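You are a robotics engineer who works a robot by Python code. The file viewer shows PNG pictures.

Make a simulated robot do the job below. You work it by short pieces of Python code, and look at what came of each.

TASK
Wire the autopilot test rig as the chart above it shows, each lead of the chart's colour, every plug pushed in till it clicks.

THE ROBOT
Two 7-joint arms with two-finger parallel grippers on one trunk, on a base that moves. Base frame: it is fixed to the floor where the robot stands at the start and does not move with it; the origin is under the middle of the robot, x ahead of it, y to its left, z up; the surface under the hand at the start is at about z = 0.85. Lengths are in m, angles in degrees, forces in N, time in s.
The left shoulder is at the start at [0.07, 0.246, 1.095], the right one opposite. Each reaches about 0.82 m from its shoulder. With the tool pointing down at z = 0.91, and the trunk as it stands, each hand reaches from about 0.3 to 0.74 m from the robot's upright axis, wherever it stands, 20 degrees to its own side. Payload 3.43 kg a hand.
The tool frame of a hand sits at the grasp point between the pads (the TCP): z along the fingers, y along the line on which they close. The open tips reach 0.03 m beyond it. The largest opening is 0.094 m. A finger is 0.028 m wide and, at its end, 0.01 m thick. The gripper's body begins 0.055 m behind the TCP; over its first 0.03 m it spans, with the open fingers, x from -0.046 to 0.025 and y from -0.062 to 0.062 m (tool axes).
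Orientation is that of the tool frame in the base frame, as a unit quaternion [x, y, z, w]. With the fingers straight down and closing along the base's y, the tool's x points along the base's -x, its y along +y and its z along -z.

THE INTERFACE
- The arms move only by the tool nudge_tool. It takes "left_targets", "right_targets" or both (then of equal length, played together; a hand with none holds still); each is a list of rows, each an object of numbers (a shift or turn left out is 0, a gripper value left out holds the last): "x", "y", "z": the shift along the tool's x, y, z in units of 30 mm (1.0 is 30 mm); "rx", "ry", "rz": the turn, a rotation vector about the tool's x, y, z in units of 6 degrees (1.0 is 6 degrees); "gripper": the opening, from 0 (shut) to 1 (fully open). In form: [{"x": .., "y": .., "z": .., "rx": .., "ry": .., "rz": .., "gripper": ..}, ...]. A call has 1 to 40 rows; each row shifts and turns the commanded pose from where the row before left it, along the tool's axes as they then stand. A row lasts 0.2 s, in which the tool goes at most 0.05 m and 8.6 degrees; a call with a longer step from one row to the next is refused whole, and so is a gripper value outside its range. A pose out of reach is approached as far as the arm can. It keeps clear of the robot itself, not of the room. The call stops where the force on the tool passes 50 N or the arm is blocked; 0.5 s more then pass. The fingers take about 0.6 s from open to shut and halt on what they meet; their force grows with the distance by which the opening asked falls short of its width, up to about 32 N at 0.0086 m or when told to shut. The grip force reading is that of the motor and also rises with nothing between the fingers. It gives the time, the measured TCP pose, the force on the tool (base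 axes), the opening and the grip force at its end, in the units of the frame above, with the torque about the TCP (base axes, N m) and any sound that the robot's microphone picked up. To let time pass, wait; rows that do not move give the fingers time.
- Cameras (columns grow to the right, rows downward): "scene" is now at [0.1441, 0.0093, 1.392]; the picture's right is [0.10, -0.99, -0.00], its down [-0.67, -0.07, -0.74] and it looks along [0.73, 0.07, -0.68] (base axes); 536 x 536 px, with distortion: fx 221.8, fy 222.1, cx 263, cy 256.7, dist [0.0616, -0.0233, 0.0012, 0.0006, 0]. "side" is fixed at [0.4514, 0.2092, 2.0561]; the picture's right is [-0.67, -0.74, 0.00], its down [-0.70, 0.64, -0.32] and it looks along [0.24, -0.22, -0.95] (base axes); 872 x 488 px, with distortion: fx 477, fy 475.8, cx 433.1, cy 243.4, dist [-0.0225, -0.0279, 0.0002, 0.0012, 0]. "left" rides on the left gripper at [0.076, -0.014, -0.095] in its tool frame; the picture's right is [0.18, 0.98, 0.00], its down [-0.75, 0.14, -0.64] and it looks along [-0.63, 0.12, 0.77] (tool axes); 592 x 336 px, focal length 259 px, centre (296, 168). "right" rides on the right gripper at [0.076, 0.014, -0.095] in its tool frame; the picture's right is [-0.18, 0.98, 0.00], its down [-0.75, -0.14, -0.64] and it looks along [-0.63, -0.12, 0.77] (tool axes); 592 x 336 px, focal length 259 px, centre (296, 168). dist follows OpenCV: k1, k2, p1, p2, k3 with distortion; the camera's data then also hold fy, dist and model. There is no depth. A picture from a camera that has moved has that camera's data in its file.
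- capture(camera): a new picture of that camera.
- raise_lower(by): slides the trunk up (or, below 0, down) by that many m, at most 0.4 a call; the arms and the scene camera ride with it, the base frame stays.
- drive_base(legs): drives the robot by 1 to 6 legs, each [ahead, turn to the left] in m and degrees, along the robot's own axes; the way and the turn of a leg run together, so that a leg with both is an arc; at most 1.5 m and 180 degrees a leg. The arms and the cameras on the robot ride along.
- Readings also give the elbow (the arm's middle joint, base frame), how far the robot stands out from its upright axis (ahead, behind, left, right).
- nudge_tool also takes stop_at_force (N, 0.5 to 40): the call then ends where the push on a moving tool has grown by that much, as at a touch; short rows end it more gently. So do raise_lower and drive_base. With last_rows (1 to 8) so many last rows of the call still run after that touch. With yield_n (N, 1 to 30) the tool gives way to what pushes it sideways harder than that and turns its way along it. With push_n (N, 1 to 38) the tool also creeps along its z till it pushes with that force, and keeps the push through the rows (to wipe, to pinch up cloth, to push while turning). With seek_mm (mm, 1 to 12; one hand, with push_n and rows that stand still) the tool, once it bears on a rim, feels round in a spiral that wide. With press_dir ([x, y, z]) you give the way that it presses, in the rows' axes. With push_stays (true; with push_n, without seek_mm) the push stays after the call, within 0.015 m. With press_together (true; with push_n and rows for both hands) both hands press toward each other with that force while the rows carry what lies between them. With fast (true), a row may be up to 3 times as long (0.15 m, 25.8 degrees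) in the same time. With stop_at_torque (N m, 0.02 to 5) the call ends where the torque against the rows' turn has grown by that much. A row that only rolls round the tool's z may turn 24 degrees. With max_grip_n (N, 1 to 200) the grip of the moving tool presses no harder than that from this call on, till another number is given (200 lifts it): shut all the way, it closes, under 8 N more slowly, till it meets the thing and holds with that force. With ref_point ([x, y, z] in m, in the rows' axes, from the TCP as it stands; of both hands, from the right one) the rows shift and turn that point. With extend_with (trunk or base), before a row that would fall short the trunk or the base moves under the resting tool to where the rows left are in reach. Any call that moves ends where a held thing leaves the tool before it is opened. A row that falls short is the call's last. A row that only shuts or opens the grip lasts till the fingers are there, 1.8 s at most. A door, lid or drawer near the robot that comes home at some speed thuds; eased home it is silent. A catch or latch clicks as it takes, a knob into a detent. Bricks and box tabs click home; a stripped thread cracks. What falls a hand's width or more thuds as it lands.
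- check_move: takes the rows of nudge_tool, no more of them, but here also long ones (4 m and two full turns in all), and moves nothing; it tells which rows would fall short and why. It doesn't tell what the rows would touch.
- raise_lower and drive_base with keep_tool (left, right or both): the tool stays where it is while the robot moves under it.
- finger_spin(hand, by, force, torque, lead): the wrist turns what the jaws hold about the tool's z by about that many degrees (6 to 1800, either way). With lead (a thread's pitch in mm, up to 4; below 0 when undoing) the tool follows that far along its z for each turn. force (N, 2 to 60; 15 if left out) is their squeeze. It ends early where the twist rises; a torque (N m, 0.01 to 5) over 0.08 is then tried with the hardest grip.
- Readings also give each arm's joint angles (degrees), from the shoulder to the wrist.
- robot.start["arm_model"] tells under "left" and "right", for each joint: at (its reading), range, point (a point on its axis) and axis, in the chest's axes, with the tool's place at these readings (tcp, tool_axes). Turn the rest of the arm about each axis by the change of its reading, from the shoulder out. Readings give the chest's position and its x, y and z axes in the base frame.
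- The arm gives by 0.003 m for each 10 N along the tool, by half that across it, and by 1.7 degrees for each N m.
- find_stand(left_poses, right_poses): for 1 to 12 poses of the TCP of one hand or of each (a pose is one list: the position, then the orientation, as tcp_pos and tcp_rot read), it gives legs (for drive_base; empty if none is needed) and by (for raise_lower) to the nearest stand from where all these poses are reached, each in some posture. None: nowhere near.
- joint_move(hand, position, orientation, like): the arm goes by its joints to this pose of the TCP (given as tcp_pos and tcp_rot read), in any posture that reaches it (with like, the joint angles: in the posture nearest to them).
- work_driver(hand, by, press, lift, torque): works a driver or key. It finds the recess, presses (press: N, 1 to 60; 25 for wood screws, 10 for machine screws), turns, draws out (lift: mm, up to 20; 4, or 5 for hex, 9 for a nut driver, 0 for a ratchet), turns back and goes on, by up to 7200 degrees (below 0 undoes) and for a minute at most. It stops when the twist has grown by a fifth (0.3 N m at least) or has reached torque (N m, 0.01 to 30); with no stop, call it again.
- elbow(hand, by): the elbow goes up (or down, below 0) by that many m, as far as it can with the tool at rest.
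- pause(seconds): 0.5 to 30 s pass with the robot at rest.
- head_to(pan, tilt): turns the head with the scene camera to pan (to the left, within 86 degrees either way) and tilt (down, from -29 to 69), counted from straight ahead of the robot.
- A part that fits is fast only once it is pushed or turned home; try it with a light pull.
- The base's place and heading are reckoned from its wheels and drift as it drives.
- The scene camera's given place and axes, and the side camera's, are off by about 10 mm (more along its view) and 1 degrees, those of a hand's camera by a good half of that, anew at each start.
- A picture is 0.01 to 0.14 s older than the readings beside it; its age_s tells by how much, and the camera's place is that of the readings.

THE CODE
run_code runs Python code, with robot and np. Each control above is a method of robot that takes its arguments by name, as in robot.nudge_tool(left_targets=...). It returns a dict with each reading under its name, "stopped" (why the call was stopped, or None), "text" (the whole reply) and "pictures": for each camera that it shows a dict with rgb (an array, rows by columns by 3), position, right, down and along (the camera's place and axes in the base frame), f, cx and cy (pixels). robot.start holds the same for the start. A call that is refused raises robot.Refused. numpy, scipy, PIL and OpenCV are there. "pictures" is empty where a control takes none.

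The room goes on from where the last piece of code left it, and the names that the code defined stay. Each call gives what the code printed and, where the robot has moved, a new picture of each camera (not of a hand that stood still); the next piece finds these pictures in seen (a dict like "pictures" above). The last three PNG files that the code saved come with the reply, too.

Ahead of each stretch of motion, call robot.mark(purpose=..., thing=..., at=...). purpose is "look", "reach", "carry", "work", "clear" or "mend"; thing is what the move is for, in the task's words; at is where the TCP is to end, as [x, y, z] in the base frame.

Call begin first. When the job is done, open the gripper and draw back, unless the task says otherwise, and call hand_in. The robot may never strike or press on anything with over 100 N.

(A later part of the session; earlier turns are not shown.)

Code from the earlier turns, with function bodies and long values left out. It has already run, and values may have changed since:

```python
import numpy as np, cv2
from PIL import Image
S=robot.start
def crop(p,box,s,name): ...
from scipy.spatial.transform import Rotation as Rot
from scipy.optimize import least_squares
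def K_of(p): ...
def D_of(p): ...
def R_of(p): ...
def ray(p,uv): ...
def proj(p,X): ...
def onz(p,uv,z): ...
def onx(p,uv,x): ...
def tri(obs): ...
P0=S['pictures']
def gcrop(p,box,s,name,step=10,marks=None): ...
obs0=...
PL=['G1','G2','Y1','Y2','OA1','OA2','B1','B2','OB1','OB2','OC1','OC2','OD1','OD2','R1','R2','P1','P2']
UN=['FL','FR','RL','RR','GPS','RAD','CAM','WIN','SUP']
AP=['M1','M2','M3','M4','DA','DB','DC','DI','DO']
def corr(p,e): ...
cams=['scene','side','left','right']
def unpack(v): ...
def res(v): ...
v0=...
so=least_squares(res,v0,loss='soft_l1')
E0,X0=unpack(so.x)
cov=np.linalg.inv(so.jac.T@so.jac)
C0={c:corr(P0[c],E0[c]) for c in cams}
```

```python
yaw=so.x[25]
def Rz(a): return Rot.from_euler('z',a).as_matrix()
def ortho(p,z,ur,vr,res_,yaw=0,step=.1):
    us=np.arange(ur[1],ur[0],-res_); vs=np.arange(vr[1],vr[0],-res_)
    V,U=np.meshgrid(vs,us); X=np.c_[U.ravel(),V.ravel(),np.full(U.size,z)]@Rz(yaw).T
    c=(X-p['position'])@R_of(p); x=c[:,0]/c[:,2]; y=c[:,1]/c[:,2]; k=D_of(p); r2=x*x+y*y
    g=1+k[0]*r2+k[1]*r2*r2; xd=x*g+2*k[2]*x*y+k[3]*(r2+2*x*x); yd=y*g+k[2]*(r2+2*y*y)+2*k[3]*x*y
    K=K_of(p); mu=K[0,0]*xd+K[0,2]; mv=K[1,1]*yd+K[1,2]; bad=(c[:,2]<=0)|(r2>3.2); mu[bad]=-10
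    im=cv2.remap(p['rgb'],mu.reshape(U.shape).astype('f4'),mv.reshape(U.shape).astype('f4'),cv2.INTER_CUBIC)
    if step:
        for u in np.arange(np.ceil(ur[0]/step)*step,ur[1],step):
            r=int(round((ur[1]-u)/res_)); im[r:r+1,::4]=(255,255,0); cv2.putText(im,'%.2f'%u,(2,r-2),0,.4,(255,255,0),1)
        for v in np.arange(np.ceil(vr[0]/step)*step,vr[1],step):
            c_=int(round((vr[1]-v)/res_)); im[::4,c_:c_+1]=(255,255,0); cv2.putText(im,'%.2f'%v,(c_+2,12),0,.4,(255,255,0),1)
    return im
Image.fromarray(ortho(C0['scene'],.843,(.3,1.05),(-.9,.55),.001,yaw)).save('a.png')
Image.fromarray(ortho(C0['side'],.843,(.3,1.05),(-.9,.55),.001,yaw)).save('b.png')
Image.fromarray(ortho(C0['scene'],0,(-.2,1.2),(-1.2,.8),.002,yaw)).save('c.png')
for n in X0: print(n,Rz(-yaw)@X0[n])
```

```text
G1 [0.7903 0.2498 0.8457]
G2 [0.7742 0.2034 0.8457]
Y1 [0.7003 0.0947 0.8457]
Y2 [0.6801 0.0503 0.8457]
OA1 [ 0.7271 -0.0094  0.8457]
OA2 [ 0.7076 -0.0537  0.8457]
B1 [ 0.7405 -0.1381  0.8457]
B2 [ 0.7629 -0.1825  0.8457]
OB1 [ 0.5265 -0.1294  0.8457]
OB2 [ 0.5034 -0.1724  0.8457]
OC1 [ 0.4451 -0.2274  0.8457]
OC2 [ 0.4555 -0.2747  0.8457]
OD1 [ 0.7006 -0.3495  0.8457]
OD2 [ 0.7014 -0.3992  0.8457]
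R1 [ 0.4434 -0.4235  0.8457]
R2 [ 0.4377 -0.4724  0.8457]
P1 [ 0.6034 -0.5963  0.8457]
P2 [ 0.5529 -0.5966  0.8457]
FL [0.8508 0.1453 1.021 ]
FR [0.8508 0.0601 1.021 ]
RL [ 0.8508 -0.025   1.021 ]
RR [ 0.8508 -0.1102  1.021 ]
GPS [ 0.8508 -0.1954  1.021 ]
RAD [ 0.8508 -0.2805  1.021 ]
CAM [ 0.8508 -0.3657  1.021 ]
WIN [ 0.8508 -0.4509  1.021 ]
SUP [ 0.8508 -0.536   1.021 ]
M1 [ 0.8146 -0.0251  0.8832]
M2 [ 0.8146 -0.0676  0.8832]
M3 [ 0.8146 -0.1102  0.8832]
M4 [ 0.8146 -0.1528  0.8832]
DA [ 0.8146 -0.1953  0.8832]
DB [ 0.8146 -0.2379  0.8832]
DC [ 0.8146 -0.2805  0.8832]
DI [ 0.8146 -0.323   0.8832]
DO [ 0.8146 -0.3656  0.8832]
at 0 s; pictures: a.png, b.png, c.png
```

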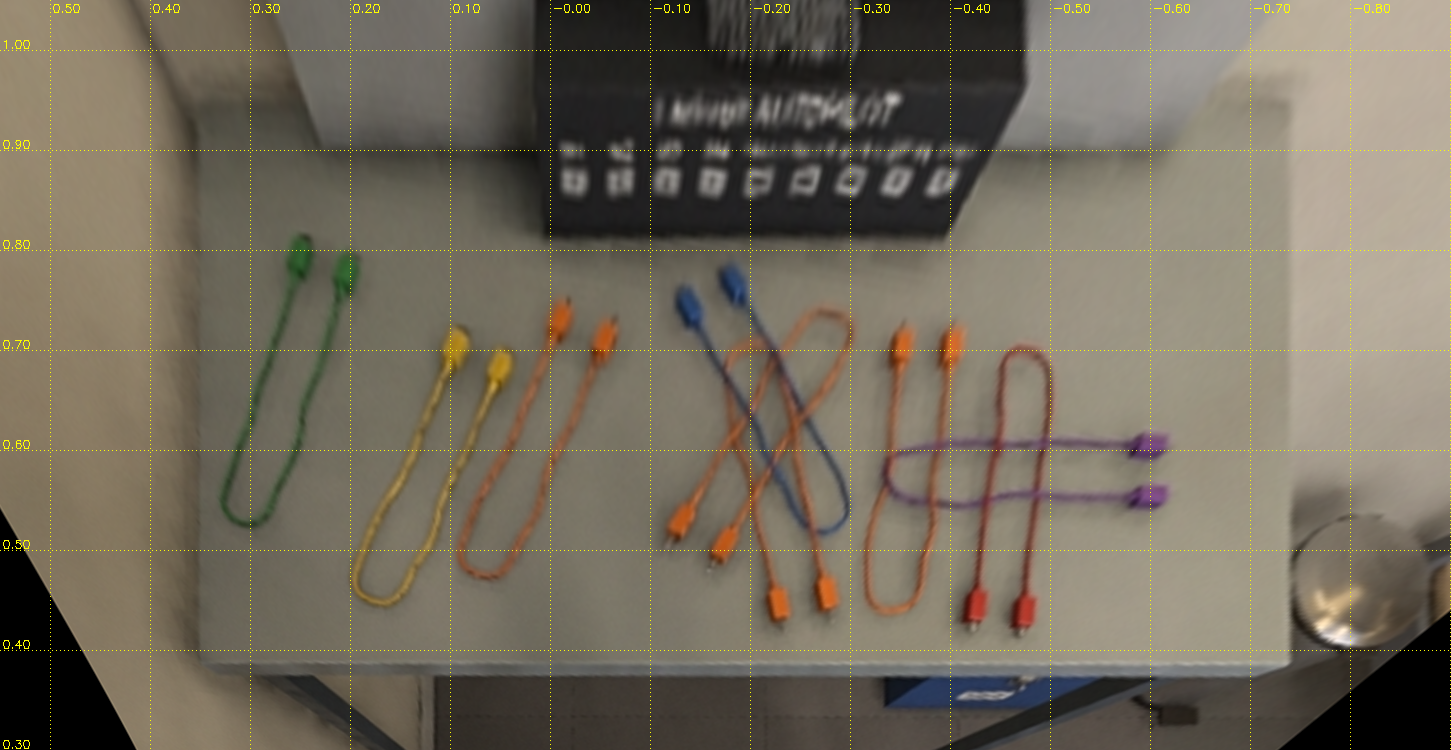

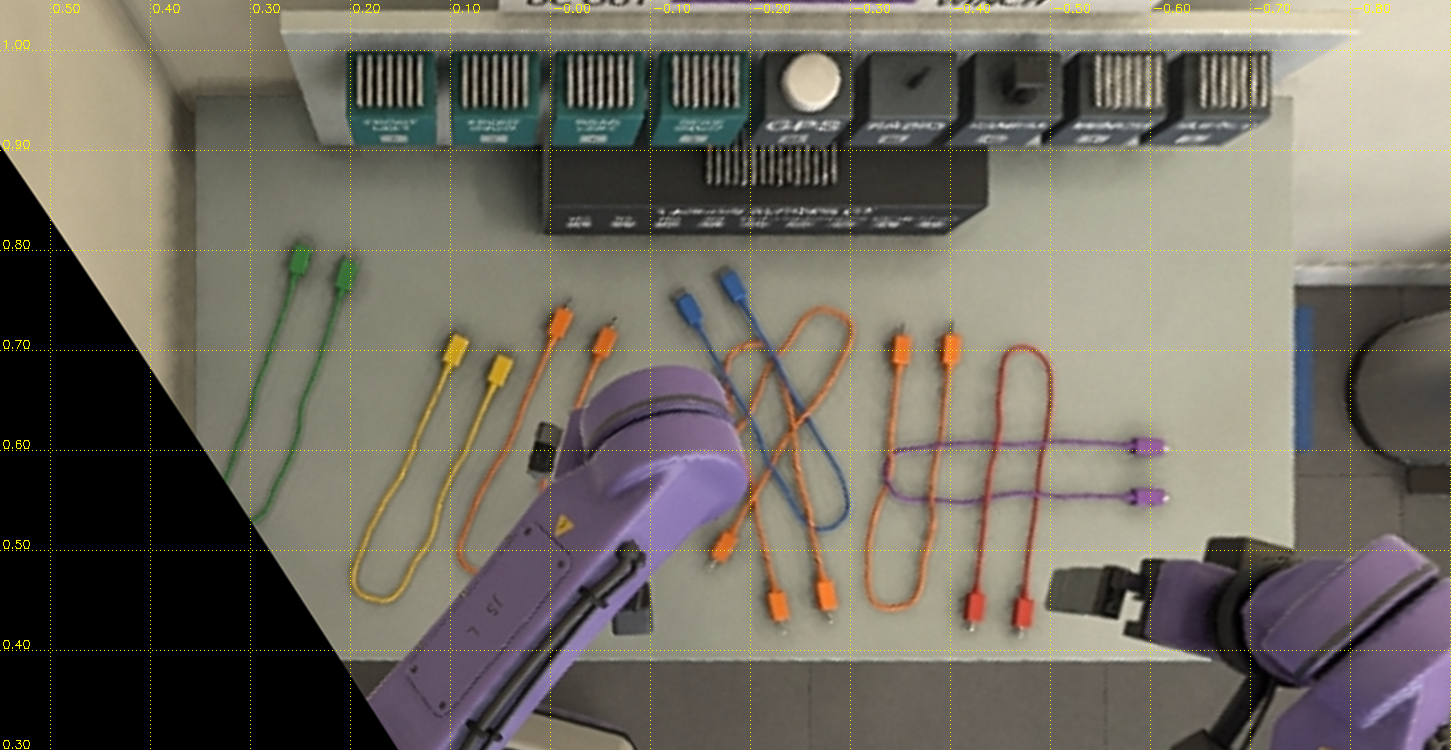

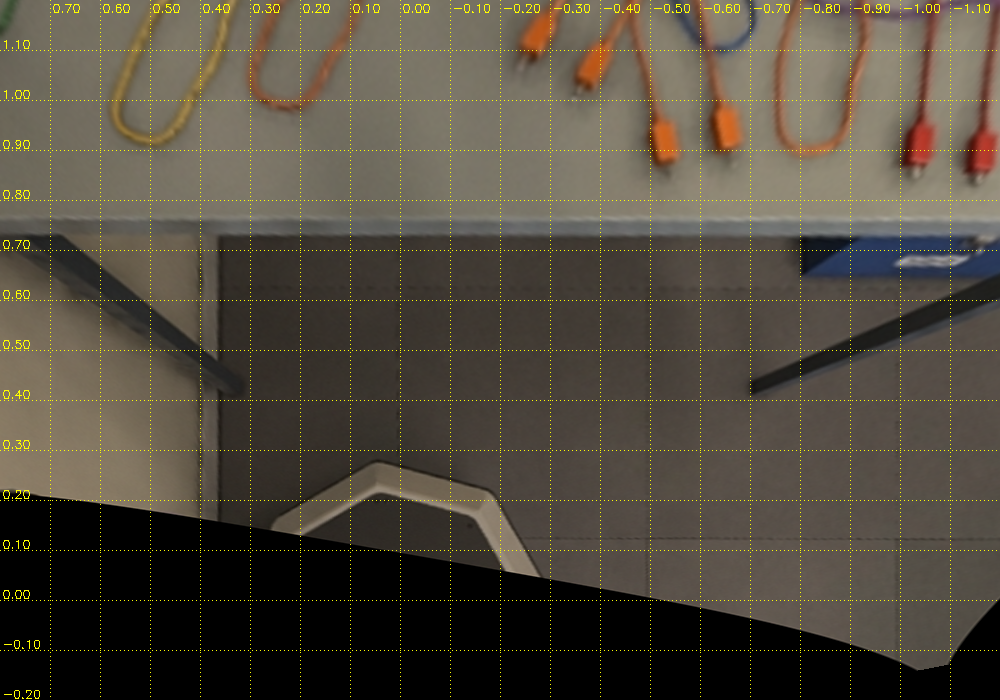

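```python
AM=S['arm_model']
def rotm(a,t):
    K=np.array([[0,-a[2],a[1]],[a[2],0,-a[0]],[-a[1],a[0],0]]); return np.eye(3)+np.sin(t)*K+(1-np.cos(t))*K@K
MOD={}
for h in AM:
    m=AM[h]; ax=np.array(m['axis']); ax/=np.linalg.norm(ax,axis=1)[:,None]
    MOD[h]=dict(at=np.array(m['at']),pt=np.array(m['point']),ax=ax,tcp=np.array(m['tcp']),R=Rot.from_matrix(np.array(m['tool_axes']).T).as_matrix(),rng=np.array(m['range']))
def fk(h,q):
    m=MOD[h]; R=np.eye(3); t=np.zeros(3); pts=[]; axs=[]
    for i in range(7):
        pts.append(R@m['pt'][i]+t); axs.append(R@m['ax'][i])
        Ri=rotm(m['ax'][i],np.radians(q[i]-m['at'][i])); t=t+R@(m['pt'][i]-Ri@m['pt'][i]); R=R@Ri
    return R@m['tcp']+t,R@m['R'],np.array(pts),np.array(axs)
def ik(h,p,R,q0,it=60,marg=3):
    q=np.array(q0,float); rng=MOD[h]['rng']
    for k in range(it):
        P,Rc,pts,axs=fk(h,q); e=np.r_[p-P,.25*Rot.from_matrix(R@Rc.T).as_rotvec()]
        if np.linalg.norm(e)<2e-4: break
        J=np.vstack([np.cross(axs,P-pts).T,.25*axs.T])
        free=np.ones(7,bool)
        for _ in range(3):
            Jf=J*free; dq=np.degrees(Jf.T@np.linalg.solve(Jf@Jf.T+1e-4*np.eye(6),e))
            dq*=min(1,15/np.abs(dq).max()); bad=((q+dq<rng[:,0]+marg)|(q+dq>rng[:,1]-marg))&free
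            if not bad.any(): break
            free&=~bad
        q=np.clip(q+dq,rng[:,0]+marg,rng[:,1]-marg)
    return q,np.linalg.norm(e)
def toolR(head,tilt):
    # head: way the plug's tip points (deg, about z), tilt: fingers lean that way from straight down
    return Rz(np.radians(head))@Rot.from_euler('y',-tilt,degrees=True).as_matrix()@np.diag([-1,1,-1.])
print(toolR(0,30))
for h in MOD:
    p=MOD[h]['pt']; print(np.linalg.norm(p[3]-p[1]),np.linalg.norm(p[5]-p[3]))
for uv,z in [((850,200),.46),((800,400),.46),((775,440),.46),((772,205),0),((758,256),0),((640,412),1.2),((715,410),1.2),((590,483),1.2)]:
    X=onz(C0['side'],uv,z); print(uv,X,Rz(-yaw)@X)
gcrop(P0['side'],(480,330,872,488),3.5,'a.png',step=20)
```

```text
[[-0.866  0.     0.5  ]
 [ 0.     1.     0.   ]
 [-0.5    0.    -0.866]]
0.29100860812010354 0.3357659452654483
0.2910727400496309 0.33582712814780175
(850, 200) [-0.0704 -1.4911  0.46  ] [-0.4544 -1.4219  0.46  ]
(800, 400) [-0.3429 -0.7104  0.46  ] [-0.5153 -0.5973  0.46  ]
(775, 440) [-0.3559 -0.5449  0.46  ] [-0.4849 -0.4341  0.46  ]
(772, 205) [ 0.0389 -1.6434  0.    ] [-0.3883 -1.5974  0.    ]
(758, 256) [-0.0646 -1.3708  0.    ] [-0.4176 -1.3073  0.    ]
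(640, 412) [ 0.215  -0.0589  1.2   ] [ 0.1924 -0.1126  1.2   ]
(715, 410) [ 0.1269 -0.1579  1.2   ] [ 0.0817 -0.1854  1.2   ]
(590, 483) [0.1989 0.0873 1.2   ] [0.2147 0.0328 1.2   ]
at 0 s; pictures: a.png
```

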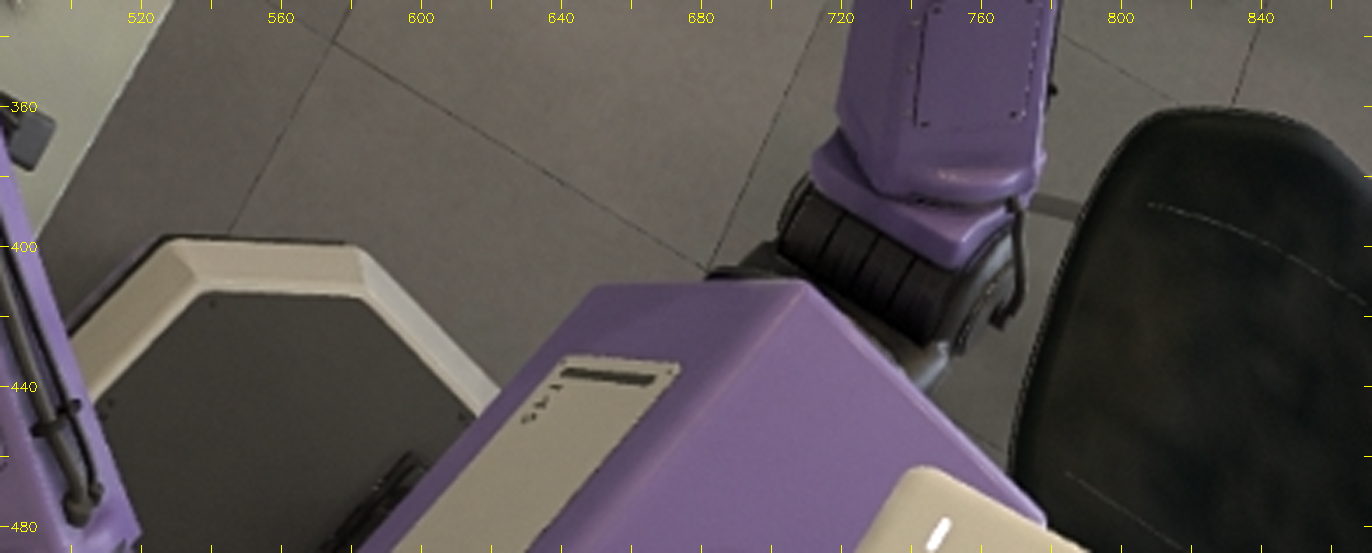

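```python
HD=dict(G1=-13,G2=-13,Y1=-22,Y2=-22,OA1=-23,OA2=-23,B1=27,B2=27,OB1=153,OB2=153,OC1=192,OC2=192,OD1=-1,OD2=-1,R1=177,R2=177,P1=-90,P2=-90)
XR={n:Rz(-yaw)@X0[n] for n in X0}
def poseRig(n,tilt=30):
    if n in HD:
        R=toolR(HD[n],tilt); p=XR[n]+[0,0,.003]-.03*R[:,2]
    else:
        R=toolR(0,tilt); p=XR[n]+[-.016,0,.003]-.03*R[:,2]
    return p,R
for (u0,v0,hd,zc) in [(.17,-.195,0,1.095),(.17,-.195,0,1.17),(.18,-.22,0,1.17),(.19,-.24,0,1.17)]:
    print(u0,v0,hd,zc)
    for h,sg in(('left',1),('right',-1)):
        sh=np.array([u0,v0,zc])+Rz(np.radians(hd))@[.07,.246*sg,0]
        print(' ',h,{n:round(float(np.linalg.norm(poseRig(n)[0]-.19*poseRig(n)[1][:,2]-sh)),2) for n in XR})
def toBase(p,R): return list(Rz(yaw)@p)+list(Rot.from_matrix(Rz(yaw)@R).as_quat())
Lp=[toBase(*poseRig(n)) for n in ['G1','G2','FL','M1','DA','DB','RAD','CAM','Y1','OB1']]
Rp=[toBase(*poseRig(n)) for n in ['R1','R2','P1','SUP','DI','GPS','OC1','OD1','M4','B1']]
r=robot.find_stand(left_poses=Lp,right_poses=Rp); print(r)
```

```text
0.17 -0.195 0 1.095
  left {'G1': 0.5, 'G2': 0.47, 'Y1': 0.37, 'Y2': 0.35, 'OA1': 0.39, 'OA2': 0.38, 'B1': 0.47, 'B2': 0.51, 'OB1': 0.45, 'OB2': 0.46, 'OC1': 0.41, 'OC2': 0.45, 'OD1': 0.53, 'OD2': 0.57, 'R1': 0.58, 'R2': 0.61, 'P1': 0.65, 'P2': 0.62, 'FL': 0.51, 'FR': 0.5, 'RL': 0.51, 'RR': 0.52, 'GPS': 0.56, 'RAD': 0.6, 'CAM': 0.65, 'WIN': 0.71, 'SUP': 0.77, 'M1': 0.46, 'M2': 0.46, 'M3': 0.48, 'M4': 0.49, 'DA': 0.51, 'DB': 0.53, 'DC': 0.56, 'DI': 0.58, 'DO': 0.61}
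  right {'G1': 0.84, 'G2': 0.8, 'Y1': 0.68, 'Y2': 0.63, 'OA1': 0.61, 'OA2': 0.57, 'B1': 0.48, 'B2': 0.48, 'OB1': 0.47, 'OB2': 0.43, 'OC1': 0.4, 'OC2': 0.38, 'OD1': 0.37, 'OD2': 0.36, 'R1': 0.32, 'R2': 0.31, 'P1': 0.37, 'P2': 0.32, 'FL': 0.77, 'FR': 0.71, 'RL': 0.65, 'RR': 0.6, 'GPS': 0.56, 'RAD': 0.52, 'CAM': 0.51, 'WIN': 0.5, 'SUP': 0.51, 'M1': 0.61, 'M2': 0.58, 'M3': 0.56, 'M4': 0.53, 'DA': 0.51, 'DB': 0.49, 'DC': 0.48, 'DI': 0.46, 'DO': 0.46}
0.17 -0.195 0 1.17
  left {'G1': 0.51, 'G2': 0.48, 'Y1': 0.39, 'Y2': 0.36, 'OA1': 0.41, 'OA2': 0.39, 'B1': 0.49, 'B2': 0.53, 'OB1': 0.47, 'OB2': 0.47, 'OC1': 0.42, 'OC2': 0.46, 'OD1': 0.55, 'OD2': 0.58, 'R1': 0.59, 'R2': 0.63, 'P1': 0.66, 'P2': 0.64, 'FL': 0.5, 'FR': 0.49, 'RL': 0.49, 'RR': 0.51, 'GPS': 0.55, 'RAD': 0.59, 'CAM': 0.64, 'WIN': 0.7, 'SUP': 0.76, 'M1': 0.46, 'M2': 0.47, 'M3': 0.49, 'M4': 0.5, 'DA': 0.52, 'DB': 0.54, 'DC': 0.57, 'DI': 0.59, 'DO': 0.62}
  right {'G1': 0.85, 'G2': 0.8, 'Y1': 0.69, 'Y2': 0.64, 'OA1': 0.63, 'OA2': 0.58, 'B1': 0.49, 'B2': 0.49, 'OB1': 0.48, 'OB2': 0.44, 'OC1': 0.41, 'OC2': 0.4, 'OD1': 0.39, 'OD2': 0.38, 'R1': 0.34, 'R2': 0.34, 'P1': 0.39, 'P2': 0.34, 'FL': 0.76, 'FR': 0.7, 'RL': 0.64, 'RR': 0.59, 'GPS': 0.55, 'RAD': 0.51, 'CAM': 0.49, 'WIN': 0.49, 'SUP': 0.5, 'M1': 0.62, 'M2': 0.59, 'M3': 0.57, 'M4': 0.54, 'DA': 0.52, 'DB': 0.5, 'DC': 0.49, 'DI': 0.47, 'DO': 0.46}
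0.18 -0.22 0 1.17
  left {'G1': 0.52, 'G2': 0.48, 'Y1': 0.39, 'Y2': 0.36, 'OA1': 0.4, 'OA2': 0.38, 'B1': 0.47, 'B2': 0.51, 'OB1': 0.45, 'OB2': 0.45, 'OC1': 0.4, 'OC2': 0.44, 'OD1': 0.52, 'OD2': 0.56, 'R1': 0.56, 'R2': 0.6, 'P1': 0.64, 'P2': 0.61, 'FL': 0.49, 'FR': 0.48, 'RL': 0.48, 'RR': 0.5, 'GPS': 0.53, 'RAD': 0.57, 'CAM': 0.62, 'WIN': 0.67, 'SUP': 0.74, 'M1': 0.45, 'M2': 0.46, 'M3': 0.47, 'M4': 0.48, 'DA': 0.5, 'DB': 0.52, 'DC': 0.54, 'DI': 0.57, 'DO': 0.6}
  right {'G1': 0.87, 'G2': 0.82, 'Y1': 0.71, 'Y2': 0.66, 'OA1': 0.64, 'OA2': 0.59, 'B1': 0.5, 'B2': 0.49, 'OB1': 0.49, 'OB2': 0.45, 'OC1': 0.42, 'OC2': 0.4, 'OD1': 0.38, 'OD2': 0.37, 'R1': 0.33, 'R2': 0.33, 'P1': 0.38, 'P2': 0.33, 'FL': 0.78, 'FR': 0.71, 'RL': 0.65, 'RR': 0.6, 'GPS': 0.55, 'RAD': 0.51, 'CAM': 0.49, 'WIN': 0.48, 'SUP': 0.48, 'M1': 0.63, 'M2': 0.6, 'M3': 0.57, 'M4': 0.55, 'DA': 0.52, 'DB': 0.5, 'DC': 0.49, 'DI': 0.47, 'DO': 0.46}
0.19 -0.24 0 1.17
  left {'G1': 0.52, 'G2': 0.48, 'Y1': 0.39, 'Y2': 0.35, 'OA1': 0.39, 'OA2': 0.37, 'B1': 0.45, 'B2': 0.49, 'OB1': 0.43, 'OB2': 0.43, 'OC1': 0.38, 'OC2': 0.42, 'OD1': 0.5, 'OD2': 0.54, 'R1': 0.54, 'R2': 0.58, 'P1': 0.61, 'P2': 0.59, 'FL': 0.49, 'FR': 0.47, 'RL': 0.47, 'RR': 0.48, 'GPS': 0.51, 'RAD': 0.55, 'CAM': 0.6, 'WIN': 0.65, 'SUP': 0.72, 'M1': 0.44, 'M2': 0.44, 'M3': 0.45, 'M4': 0.47, 'DA': 0.48, 'DB': 0.5, 'DC': 0.52, 'DI': 0.55, 'DO': 0.57}
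  right {'G1': 0.88, 'G2': 0.83, 'Y1': 0.72, 'Y2': 0.67, 'OA1': 0.65, 'OA2': 0.6, 'B1': 0.5, 'B2': 0.5, 'OB1': 0.49, 'OB2': 0.45, 'OC1': 0.43, 'OC2': 0.4, 'OD1': 0.38, 'OD2': 0.37, 'R1': 0.33, 'R2': 0.32, 'P1': 0.37, 'P2': 0.32, 'FL': 0.79, 'FR': 0.72, 'RL': 0.66, 'RR': 0.6, 'GPS': 0.55, 'RAD': 0.51, 'CAM': 0.48, 'WIN': 0.47, 'SUP': 0.47, 'M1': 0.64, 'M2': 0.61, 'M3': 0.58, 'M4': 0.55, 'DA': 0.53, 'DB': 0.5, 'DC': 0.48, 'DI': 0.47, 'DO': 0.45}
{'stopped': None, 'text': 'legs: [[0.0, -14.0], [0.3092, 0.0], [0.0, 14.0]]\nby: 0.1', 'legs': [[0.0, -14.0], [0.3092, 0.0], [0.0, 14.0]], 'by': 0.1, 'pictures': {}}
at 0 s; pictures: scene, side
```

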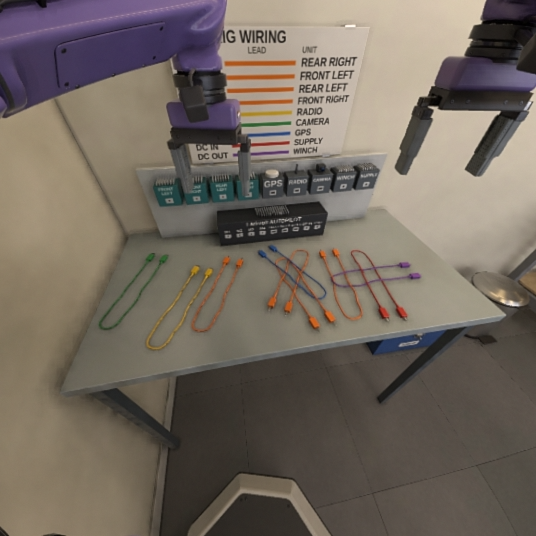

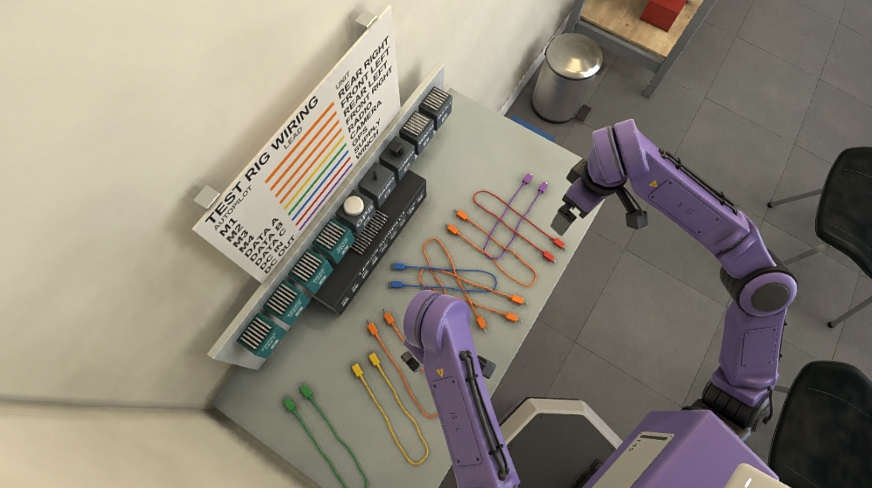

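```python
def sim_path(h,q,stand,poses,n=25):
    u0,v0,hd,zc=stand; Rb=Rz(np.radians(hd)); o=np.array([u0,v0,zc]); out=[]
    for (p0,h0,t0),(p1,h1,t1) in zip(poses[:-1],poses[1:]):
        em=0
        for s in np.linspace(0,1,n)[1:]:
            q,e=ik(h,Rb.T@(p0+(p1-p0)*s-o),Rb.T@toolR(h0+(h1-h0)*s,t0+(t1-t0)*s),q); em=max(em,e)
        out.append((np.round(q),round(em,4),np.round(Rb@fk(h,q)[2][3]+o,2)))
    return out
stand=(.18,-.22,-10,1.175)
def st(h):
    Rb=Rz(np.radians(stand[2])); return (Rb@MOD[h]['tcp']+[stand[0],stand[1],stand[3]],stand[2],0)
def pp(n,dh=0): return (poseRig(n)[0],HD.get(n,0)+dh,30)
for h,seq in [('left',[('OA2',0),('M1',0),('G1',0),('DB',0),('CAM',0),('FL',0),('OB1',0),('M2',0),('OC1',0),('M3',0)]),('left',[('M1',0),('OB1',-360),('M2',0),('OC1',-360),('M3',0)]),
              ('right',[('OD1',0),('M4',0),('P1',0),('DO',0),('R1',0),('DI',0),('SUP',0)]),('right',[('OD1',0),('R1',-360),('DI',0),('OC1',-360),('M4',0)])]:
    o=sim_path(h,MOD[h]['at'],stand,[st(h)]+[pp(*a) for a in seq]); print(h)
    for a,b in zip(seq,o): print('  ',a,b)
```

```text
left
   ('OA2', 0) (array([134., -12., -11., 125., -53.,  33.,  30.]), np.float64(0.0001), array([ 0.5 , -0.08,  1.35]))
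   ('M1', 0) (array([135.,  -3.,  -8., 109., -45.,   5.,  52.]), np.float64(0.0001), array([ 0.51, -0.04,  1.36]))
   ('G1', 0) (array([150.,  78.,  -3.,  88., -61., -32.,  -3.]), np.float64(0.0001), array([0.4 , 0.28, 1.21]))
   ('DB', 0) (array([131., -20.,  12.,  92., -46., -19.,  85.]), np.float64(0.0001), array([ 0.49, -0.13,  1.33]))
   ('CAM', 0) (array([126., -19.,  29.,  58., -27., -59.,  78.]), np.float64(0.0002), array([ 0.5 , -0.13,  1.31]))
   ('FL', 0) (array([160.,  46.,  -3.,  98., -51., -39.,  34.]), np.float64(0.0), array([0.42, 0.2 , 1.35]))
   ('OB1', 0) (array([136., -20.,   5., 116.,  37., -52., 169.]), np.float64(0.046), array([ 0.48, -0.13,  1.35]))
   ('M2', 0) (array([134., -19., -10., 108., -78.,  12.,  96.]), np.float64(0.0428), array([ 0.49, -0.11,  1.34]))
   ('OC1', 0) (array([138., -20.,  19., 132.,  80., -34., 165.]), np.float64(0.0792), array([ 0.47, -0.13,  1.36]))
   ('M3', 0) (array([134.,   1.,   9., 106., -91., -16., 109.]), np.float64(0.0816), array([ 0.52, -0.03,  1.35]))
left
   ('M1', 0) (array([135.,  -4.,  -8., 109., -47.,   6.,  55.]), np.float64(0.0), array([ 0.51, -0.04,  1.36]))
   ('OB1', -360) (array([ 137.,  -18.,    6.,  121., -161.,   45.,  -40.]), np.float64(0.0673), array([ 0.48, -0.12,  1.36]))
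   ('M2', 0) (array([134., -15.,  -8., 108., -74.,   8.,  91.]), np.float64(0.0555), array([ 0.5 , -0.1 ,  1.35]))
   ('OC1', -360) (array([ 138.,  -20.,   22.,  120., -156.,   46.,    6.]), np.float64(0.0001), array([ 0.47, -0.13,  1.36]))
   ('M3', 0) (array([135., -14.,  -1., 106., -34.,  -0.,  57.]), np.float64(0.0), array([ 0.5 , -0.1 ,  1.35]))
right
   ('OD1', 0) (array([ 20.,   3., 144., 105., -38., 116., 168.]), np.float64(0.0127), array([ 0.33, -0.5 ,  0.91]))
   ('M4', 0) (array([ 40., -18., 141.,  73., -32., 108., 168.]), np.float64(0.0782), array([ 0.41, -0.4 ,  0.98]))
   ('P1', 0) (array([  14.,    4.,  144.,  103., -122.,  161.,  168.]), np.float64(0.1901), array([ 0.3 , -0.49,  0.9 ]))
   ('DO', 0) (array([ 41.,   3., 144.,  83., -23., 110., 168.]), np.float64(0.1762), array([ 0.41, -0.51,  0.97]))
   ('R1', 0) (array([ 56.,  48., 102., 118.,  44., 129.,  17.]), np.float64(0.0), array([ 0.35, -0.7 ,  1.06]))
   ('DI', 0) (array([ 40.,  -4., 144.,  81., -29., 111., 167.]), np.float64(0.0226), array([ 0.41, -0.47,  0.97]))
   ('SUP', 0) (array([ 62.,  24., 144.,  78.,   5., 111., 162.]), np.float64(0.0208), array([ 0.43, -0.62,  1.07]))
code6:24: RuntimeWarning: divide by zero encountered in scalar divide
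  dq*=min(1,15/np.abs(dq).max()); bad=((q+dq<rng[:,0]+marg)|(q+dq>rng[:,1]-marg))&free
right
   ('OD1', 0) (array([ 20.,   3., 144., 105., -38., 116., 168.]), np.float64(0.0127), array([ 0.33, -0.5 ,  0.91]))
   ('R1', -360) (array([ -21.,  -17.,  144.,  140., -154.,  160.,  168.]), np.float64(0.4308), array([ 0.15, -0.36,  0.91]))
   ('DI', 0) (array([ 42.,  -2., 141.,  80., -26., 112., 168.]), np.float64(0.4005), array([ 0.42, -0.48,  0.98]))
   ('OC1', -360) (array([ -27.,  -20.,  144.,  141., -147.,  161.,  168.]), np.float64(0.4341), array([ 0.13, -0.34,  0.93]))
   ('M4', 0) (array([ 39., -20., 143.,  72., -35., 107., 168.]), np.float64(0.4122), array([ 0.41, -0.39,  0.98]))
at 0 s; pictures: none, as the robot has not moved
```

```python
def swivel(h,q):
    _,_,pts,_=fk(h,q); s,e,w=pts[1],pts[3],pts[5]; a=(w-s)/np.linalg.norm(w-s)
    up=np.array([0,0,1.])-a*a[2]; up/=np.linalg.norm(up); out=np.cross(up,a)*(1 if h=='left' else -1)
    return np.degrees(np.arctan2((e-s)@out,(e-s)@up))
def ik_sw(h,p,R,sw,q0,it=40):
    q=np.array(q0,float)
    for k in range(it):
        P,Rc,pts,axs=fk(h,q); s0=swivel(h,q)
        e=np.r_[p-P,.25*Rot.from_matrix(R@Rc.T).as_rotvec(),.2*np.radians(sw-s0)]
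        if np.linalg.norm(e)<2e-4: break
        g=np.zeros(7)
        for i in range(3):
            d=q.copy(); d[i]+=.01; g[i]=(swivel(h,d)-s0)/.01
        J=np.vstack([np.cross(axs,P-pts).T,.25*axs.T,.2*g])
        dq=np.degrees(J.T@np.linalg.solve(J@J.T+1e-5*np.eye(7),e)); dq*=min(1,25/(np.abs(dq).max()+1e-9)); q=q+dq
    q[4:]=(q[4:]+180)%360-180
    return q,np.linalg.norm(e)
rng_=np.random.default_rng(0)
def sols(h,p,R,sw):
    out={}
    for t in range(14):
        q0=np.r_[110,30,50,90,rng_.uniform(-160,160),rng_.choice([-80,80]),rng_.uniform(-160,160)]
        q,e=ik_sw(h,p,R,sw,q0)
        if e<1e-3 and q[3]>0: out[int(np.sign(q[5]))]=q
        if len(out)==2: break
    return out
print([swivel(h,MOD[h]['at']) for h in MOD])
stand=(.18,-.22,-10,1.095); Rb=Rz(np.radians(stand[2])); ob=np.array([stand[0],stand[1],stand[3]])
for h,ns in [('left',['OA2','G1','M1','DB','FL','CAM','OB1','OC1']),('right',['OD1','P1','R1','OC1','M4','DO','SUP','GPS'])]:
    for n in ns:
        p,R=poseRig(n)
        for sw in (30,60,90):
            s=sols(h,Rb.T@(p-ob),Rb.T@R,sw); print(h,n,sw,np.round(s.get(-1,[])),np.round(s.get(1,[]))[4:])
```

```text
[np.float64(21.176899898787905), np.float64(52.07092295290173)]
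left OA2 30 [ 153.   31.    4.  130. -112.  -18.   86.] [  59.   18. -103.]
left OA2 60 [ 145.   59.   19.  130. -100.  -46.   71.] [  56.   46. -133.]
left OA2 90 [ 75.  78.  95. 130. -99. -73.  65.] [  40.   73. -155.]
left G1 30 [157.  51. -24.  93.  -8. -25. -37.] [159.  26. 130.]
left G1 60 [175.  72. -20.  92. -55. -41.  -0.] [104.  41. 158.]
left G1 90 [135.  96.  40.  92. -74. -65.  12.] [ 71.  65. 157.]
left M1 30 [147.  29.  11. 112. -78. -32.  80.] [  86.   32. -116.]
left M1 60 [134.  53.  34. 112. -87. -59.  85.] [  61.   59. -126.]
left M1 90 [ 87.  66.  91. 112. -93. -86.  85.] [  37.   86. -145.]
left DB 30 [131.   7.  35.  94. -66. -49.  98.] [  88.   49. -107.]
left DB 60 [113.  23.  59.  94. -81. -73. 106.] [  59.   73. -115.]
left DB 90 [ 88.  29.  89.  94. -91. -97. 108.] [  30.   98. -132.]
left FL 30 [166.  33.  -9.  94. -24. -43.  18.] [133.  44. 175.]
left FL 60 [165.  56.  10.  94. -53. -63.  41.] [  93.   63. -173.]
left FL 90 [131.  76.  61.  94. -68. -88.  53.] [  61.   88. -178.]
left CAM 30 [126. -11.  45.  53. -35. -75.  82.] [ 103.   76. -140.]
left CAM 60 [114.  -4.  70.  53. -58. -90.  92.] [  68.   90. -141.]
left CAM 90 [ 100.   -2.   96.   53.  -79. -106.   97.] [  34.  106. -150.]
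left OB1 30 [ 136.   13.   30.  115.   -7.  -77. -131.] [129.  77.   5.]
left OB1 60 [ 117.   34.   52.  115.  -24.  -97. -105.] [97. 97. 16.]
left OB1 90 [  85.   44.   86.  115.  -26. -128.  -78.] [ 63. 128.  11.]
left OC1 30 [ 139.   10.   36.  125.    4.  -51. -107.] [157.  51.  46.]
left OC1 60 [118.  30.  54. 125. -28. -65. -74.] [117.  65.  70.]
left OC1 90 [ 86.  40.  84. 125. -41. -92. -50.] [84. 91. 76.]
right OD1 30 [133.   6.  37. 110. -86. -38. 103.] [ 74.  38. -96.]
right OD1 60 [113.  24.  57. 110. -93. -65. 103.] [  52.   65. -112.]
right OD1 90 [ 85.  32.  86. 110. -98. -90. 101.] [  29.   90. -132.]
right P1 30 [137.  20.  22. 112. -56. -73. 162.] [ 83.  73. -59.]
right P1 60 [ 120.   42.   46.  112.  -64. -103.  175.] [ 52. 103. -69.]
right P1 90 [  84.   53.   88.  112.  -64. -137. -171.] [ 12. 137. -95.]
right R1 30 [ 140.   17.   27.  122.   -7.  -71. -126.] [134.  71.  14.]
right R1 60 [121.  39.  48. 122. -25. -90. -99.] [101.  90.  28.]
right R1 90 [  85.   50.   86.  122.  -29. -120.  -73.] [ 69. 120.  25.]
right OC1 30 [ 130.  -12.   50.  101.    5.  -77. -118.] [141.  77.  19.]
right OC1 60 [110.   1.  65. 101. -18. -91. -93.] [108.  91.  33.]
right OC1 90 [  86.    7.   85.  101.  -28. -116.  -69.] [ 75. 116.  34.]
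right M4 30 [116. -25.  45.  55. -47. -57.  79.] [ 102.   57. -132.]
right M4 60 [103. -17.  67.  55. -72. -72.  87.] [  68.   72. -133.]
right M4 90 [ 88. -14.  89.  55. -92. -88.  89.] [  37.   88. -142.]
right DO 30 [127.   4.  36.  87. -60. -39.  70.] [ 100.   39. -130.]
right DO 60 [111.  18.  60.  87. -79. -61.  80.] [  68.   61. -133.]
right DO 90 [ 88.  24.  89.  87. -92. -84.  81.] [  40.   84. -147.]
right SUP 30 [138.  16.  26.  74. -24. -51.  28.] [ 129.   51. -179.]
right SUP 60 [124.  31.  55.  74. -52. -68.  45.] [  91.   68. -172.]
right SUP 90 [102.  37.  91.  74. -71. -88.  54.] [  57.   88. -177.]
right GPS 30 [124. -21.  49.  44. -30. -72.  65.] [ 110.   72. -155.]
right GPS 60 [113. -15.  73.  44. -56. -84.  74.] [  76.   84. -154.]
right GPS 90 [101. -14.  97.  44. -79. -97.  78.] [  42.   97. -161.]
at 0 s; pictures: none, as the robot has not moved
```

```python
LOG=[]
def show(r,h=None):
    global LAST
    if 'left_tcp_pos' in r: LAST=r
    keys=['stopped','time']
    for hh in ([h] if h else ['left','right']):
        keys+=[hh+'_'+k for k in ('tcp_pos','tcp_rot','wrist_force','moment','gripper_width','grasp_force','joint angles','elbow')]
    print(' | '.join('%s: %s'%(k.replace('left_','L ').replace('right_','R '),r.get(k)) for k in keys))
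    for k in r:
        if k not in S and k not in keys: print('  +',k,r[k])
robot.mark(purpose='reach',thing='leads and test rig',at=[0.756,-0.002,1.221])
r=robot.drive_base(legs=[[0,-38.1],[0.30,0],[0,45.1]])
print(r['text']); LAST=r
```

```text
time: 6.3
left_tcp_pos: [0.7556, 0.0036, 1.2209]
left_tcp_rot: [-0.059, 0.998, 0.0, 0.0]
left_wrist_force: [-0.2, -0.8, -0.8]
left_moment: [-0.02, 0.01, -0.03]
left_gripper_width: 0.0939
left_grasp_force: 0.1
left_joint angles: [150.1, 2.9, 31.9, 56.1, 24.4, -122.2, 66.7]
left_elbow: [0.4397, 0.0924, 1.3335]
right_tcp_pos: [0.7971, -0.3495, 1.2638]
right_tcp_rot: [-0.059, 0.998, -0.001, 0.0]
right_wrist_force: [0.8, 0.2, 0.0]
right_moment: [0.04, -0.01, -0.05]
right_gripper_width: 0.0941
right_grasp_force: 0.0
right_joint angles: [144.7, 20.4, 49.8, 50.5, 79.8, 145.3, 142.8]
right_elbow: [0.5169, -0.4745, 1.3097]
trunk travel left (down, up): [-0.675, 0.165]
robot x, y, heading: [0.2376, -0.1794, 6.8]
stands out: [0.597, 0.272, 0.319, 0.402]
chest position: [0.2355, -0.1788, 1.095]
chest axes: [[0.993, 0.1179, -0.0002], [-0.1179, 0.993, -0.0004], [0.0001, 0.0005, 1.0]]
head pan, tilt: [5.7, 42.4]
at 6 s; pictures: scene, right, left, side
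```

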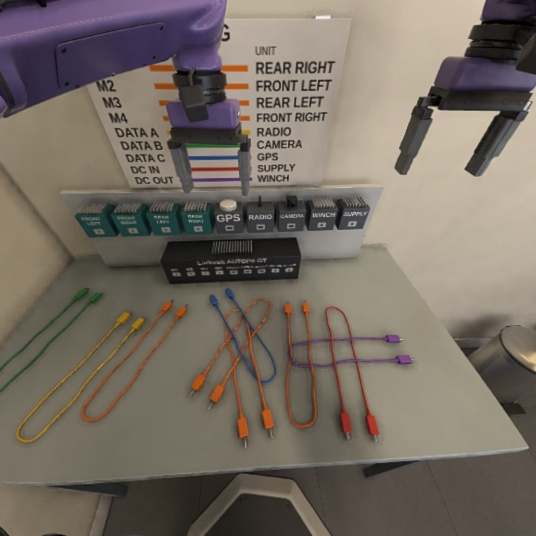

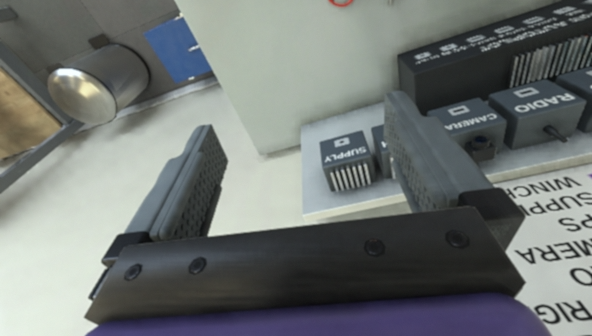

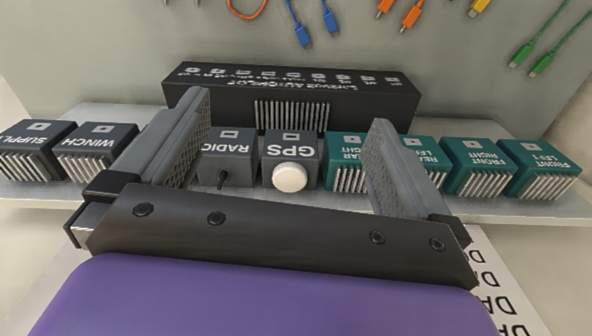

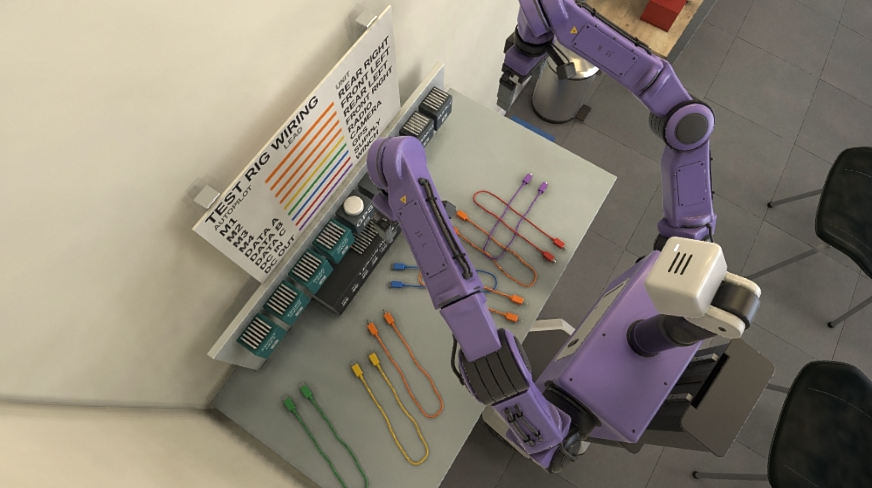

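```python
P1=dict(seen)
for c,box,s,nm in [('scene',(70,185,390,345),5,'a.png'),('left',(0,0,592,200),2.6,'b.png'),('right',(300,0,592,200),5,'c.png')]:
    q=corr(P1[c],E0[c]); gcrop(P1[c],box,s,nm,marks=proj(q,[X0[n] for n in X0]))
```

```text
at 6 s; pictures: a.png, b.png, c.png
```

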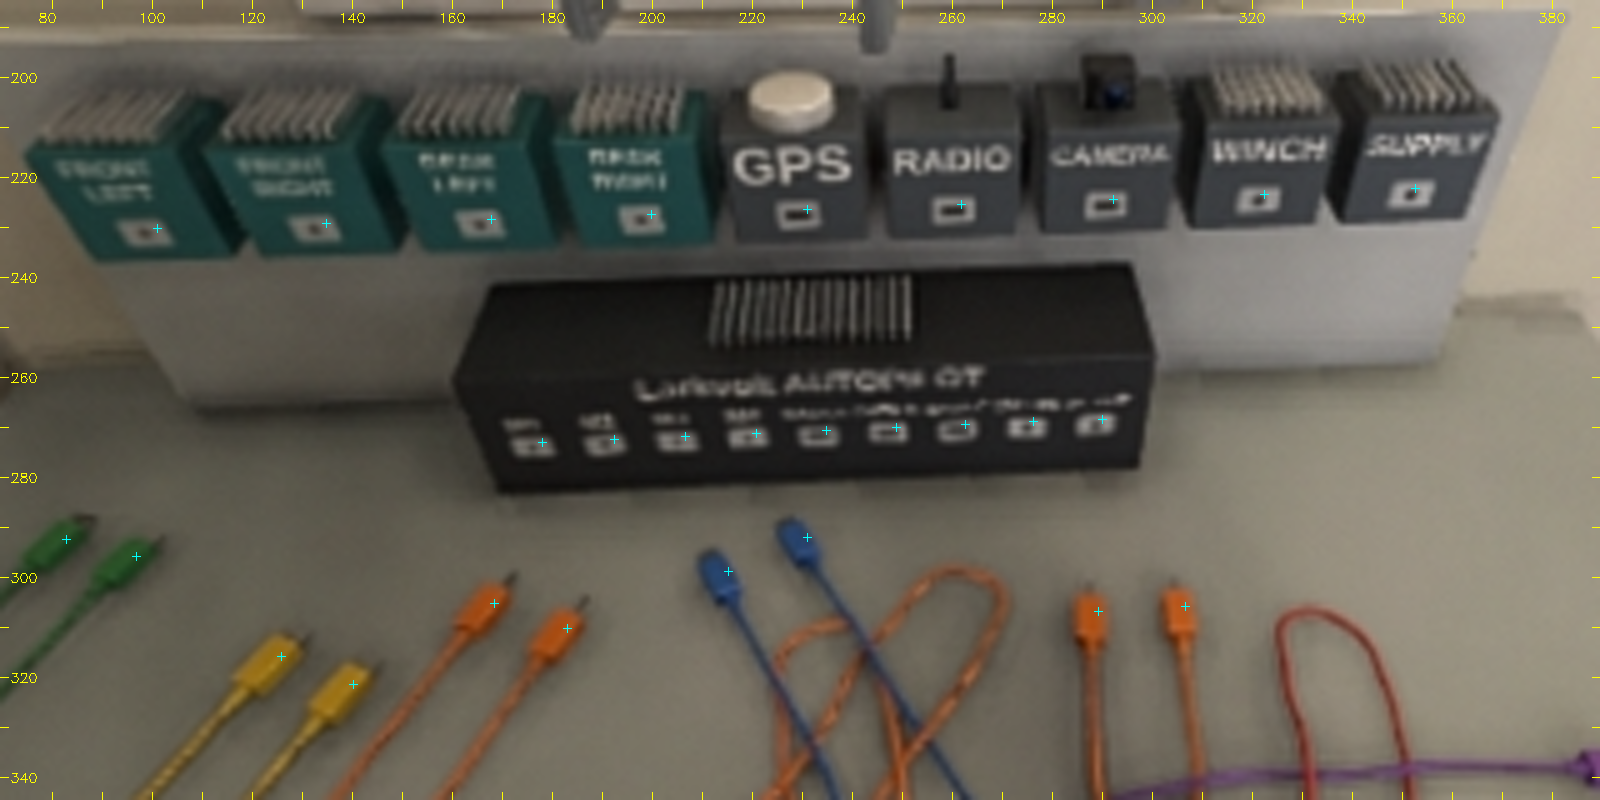

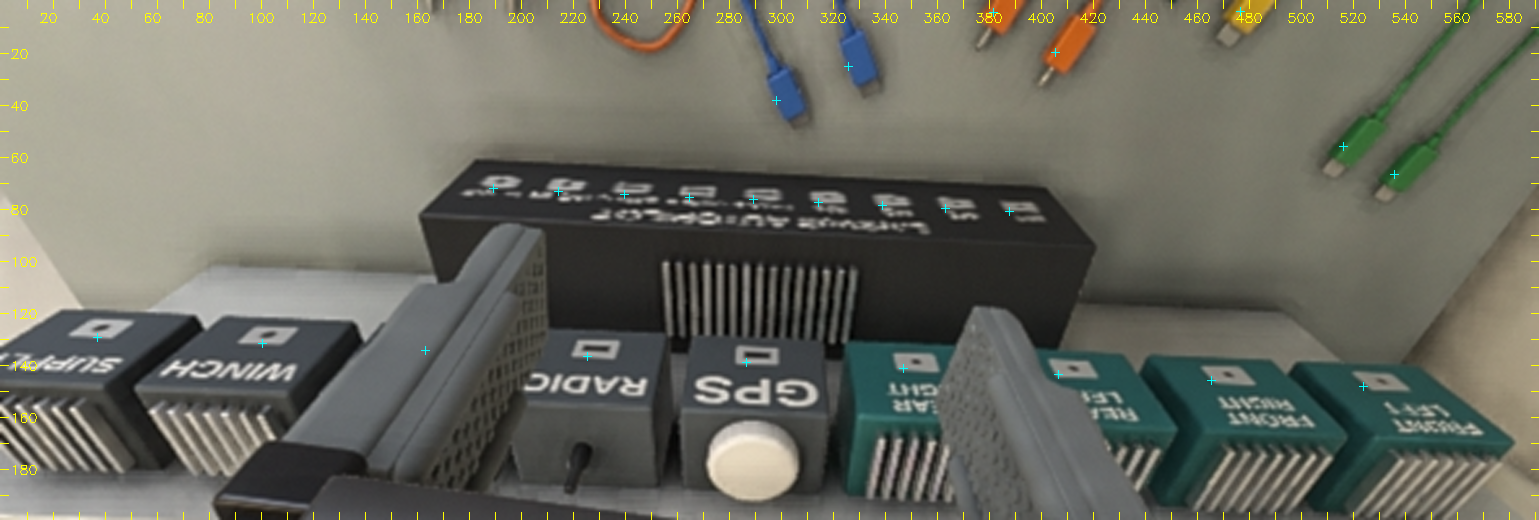

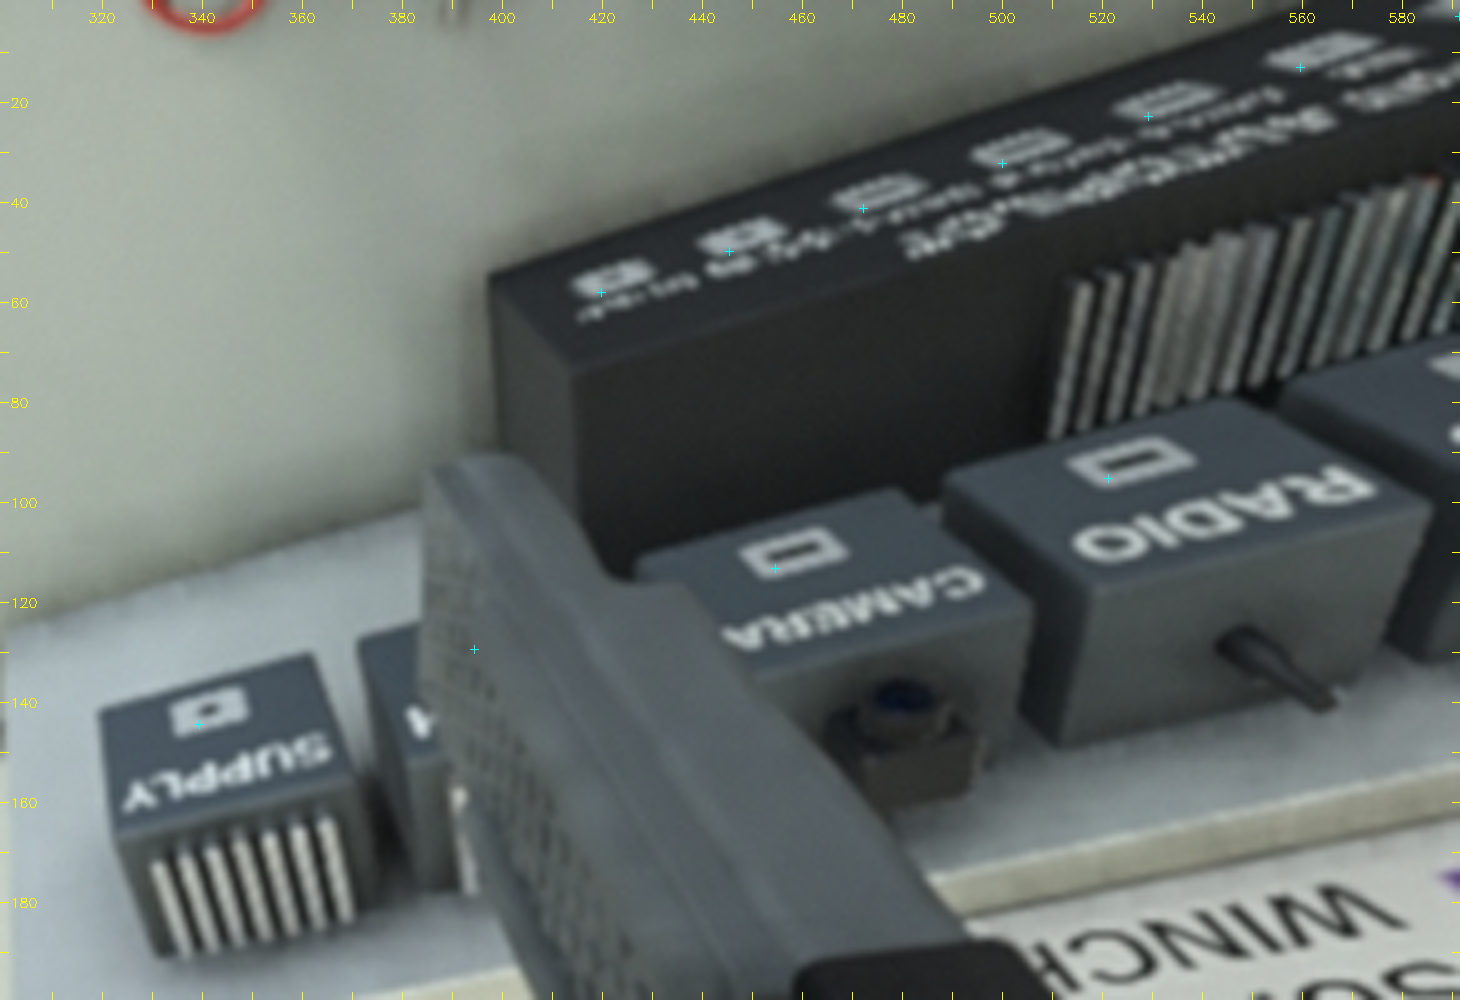

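```python
def rect(p,c,ex,ey,w,h,res_):
    xs=(np.arange(int(round(w/res_))+1)*res_-w/2); ys=(np.arange(int(round(h/res_))+1)*res_-h/2)
    Xg,Yg=np.meshgrid(xs,ys); X=np.array(c)+Xg.reshape(-1,1)*ex+Yg.reshape(-1,1)*ey
    uv=fproj(p,X)
    return cv2.remap(p['rgb'],uv[:,0].reshape(Xg.shape).astype('f4'),uv[:,1].reshape(Xg.shape).astype('f4'),cv2.INTER_CUBIC)
def fproj(p,X):
    R=np.array([p['right'],p['down'],p['along']],float).T
    c=(np.atleast_2d(X)-p['position'])@R; x=c[:,0]/c[:,2]; y=c[:,1]/c[:,2]
    if 'dist' in p:
        k=p['dist']; r2=x*x+y*y; g=1+k[0]*r2+k[1]*r2*r2
        x,y=x*g+2*k[2]*x*y+k[3]*(r2+2*x*x),y*g+k[2]*(r2+2*y*y)+2*k[3]*x*y
    return np.c_[p['f']*x+p['cx'],p.get('fy',p['f'])*y+p['cy']]
U=Rz(yaw)[:,0]; V=Rz(yaw)[:,1]; Z=np.array([0,0,1.])
ims=[]
for c,ns in [('left',['FL','FR','GPS','RAD','WIN','SUP']),('right',['RAD','CAM','SUP','DA','DI','M4']),('scene',['FL','RR','GPS','WIN','M4','DB'])]:
    q=corr(P1[c],E0[c]); ims.append(np.hstack([rect(q,X0[n],-V,-Z,.05,.05,.0002) for n in ns]))
Image.fromarray(np.vstack(ims)).save('a.png')
ims=[]
for c,ns in [('left',['B1','B2','OA1','G1','G2']),('scene',['OB1','OC1','OC2','R1','P2']),('side',['Y1','OA1','B1','R1','P2'])]:
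    q=corr(P1[c],E0[c]); row=[]
    for n in ns:
        a=Rz(yaw+np.radians(HD[n])); row.append(rect(q,X0[n],-a[:,1],-a[:,0],.05,.08,.0002))
    ims.append(np.hstack(row))
Image.fromarray(np.vstack(ims)).save('b.png')
```

```text
at 6 s; pictures: a.png, b.png
```

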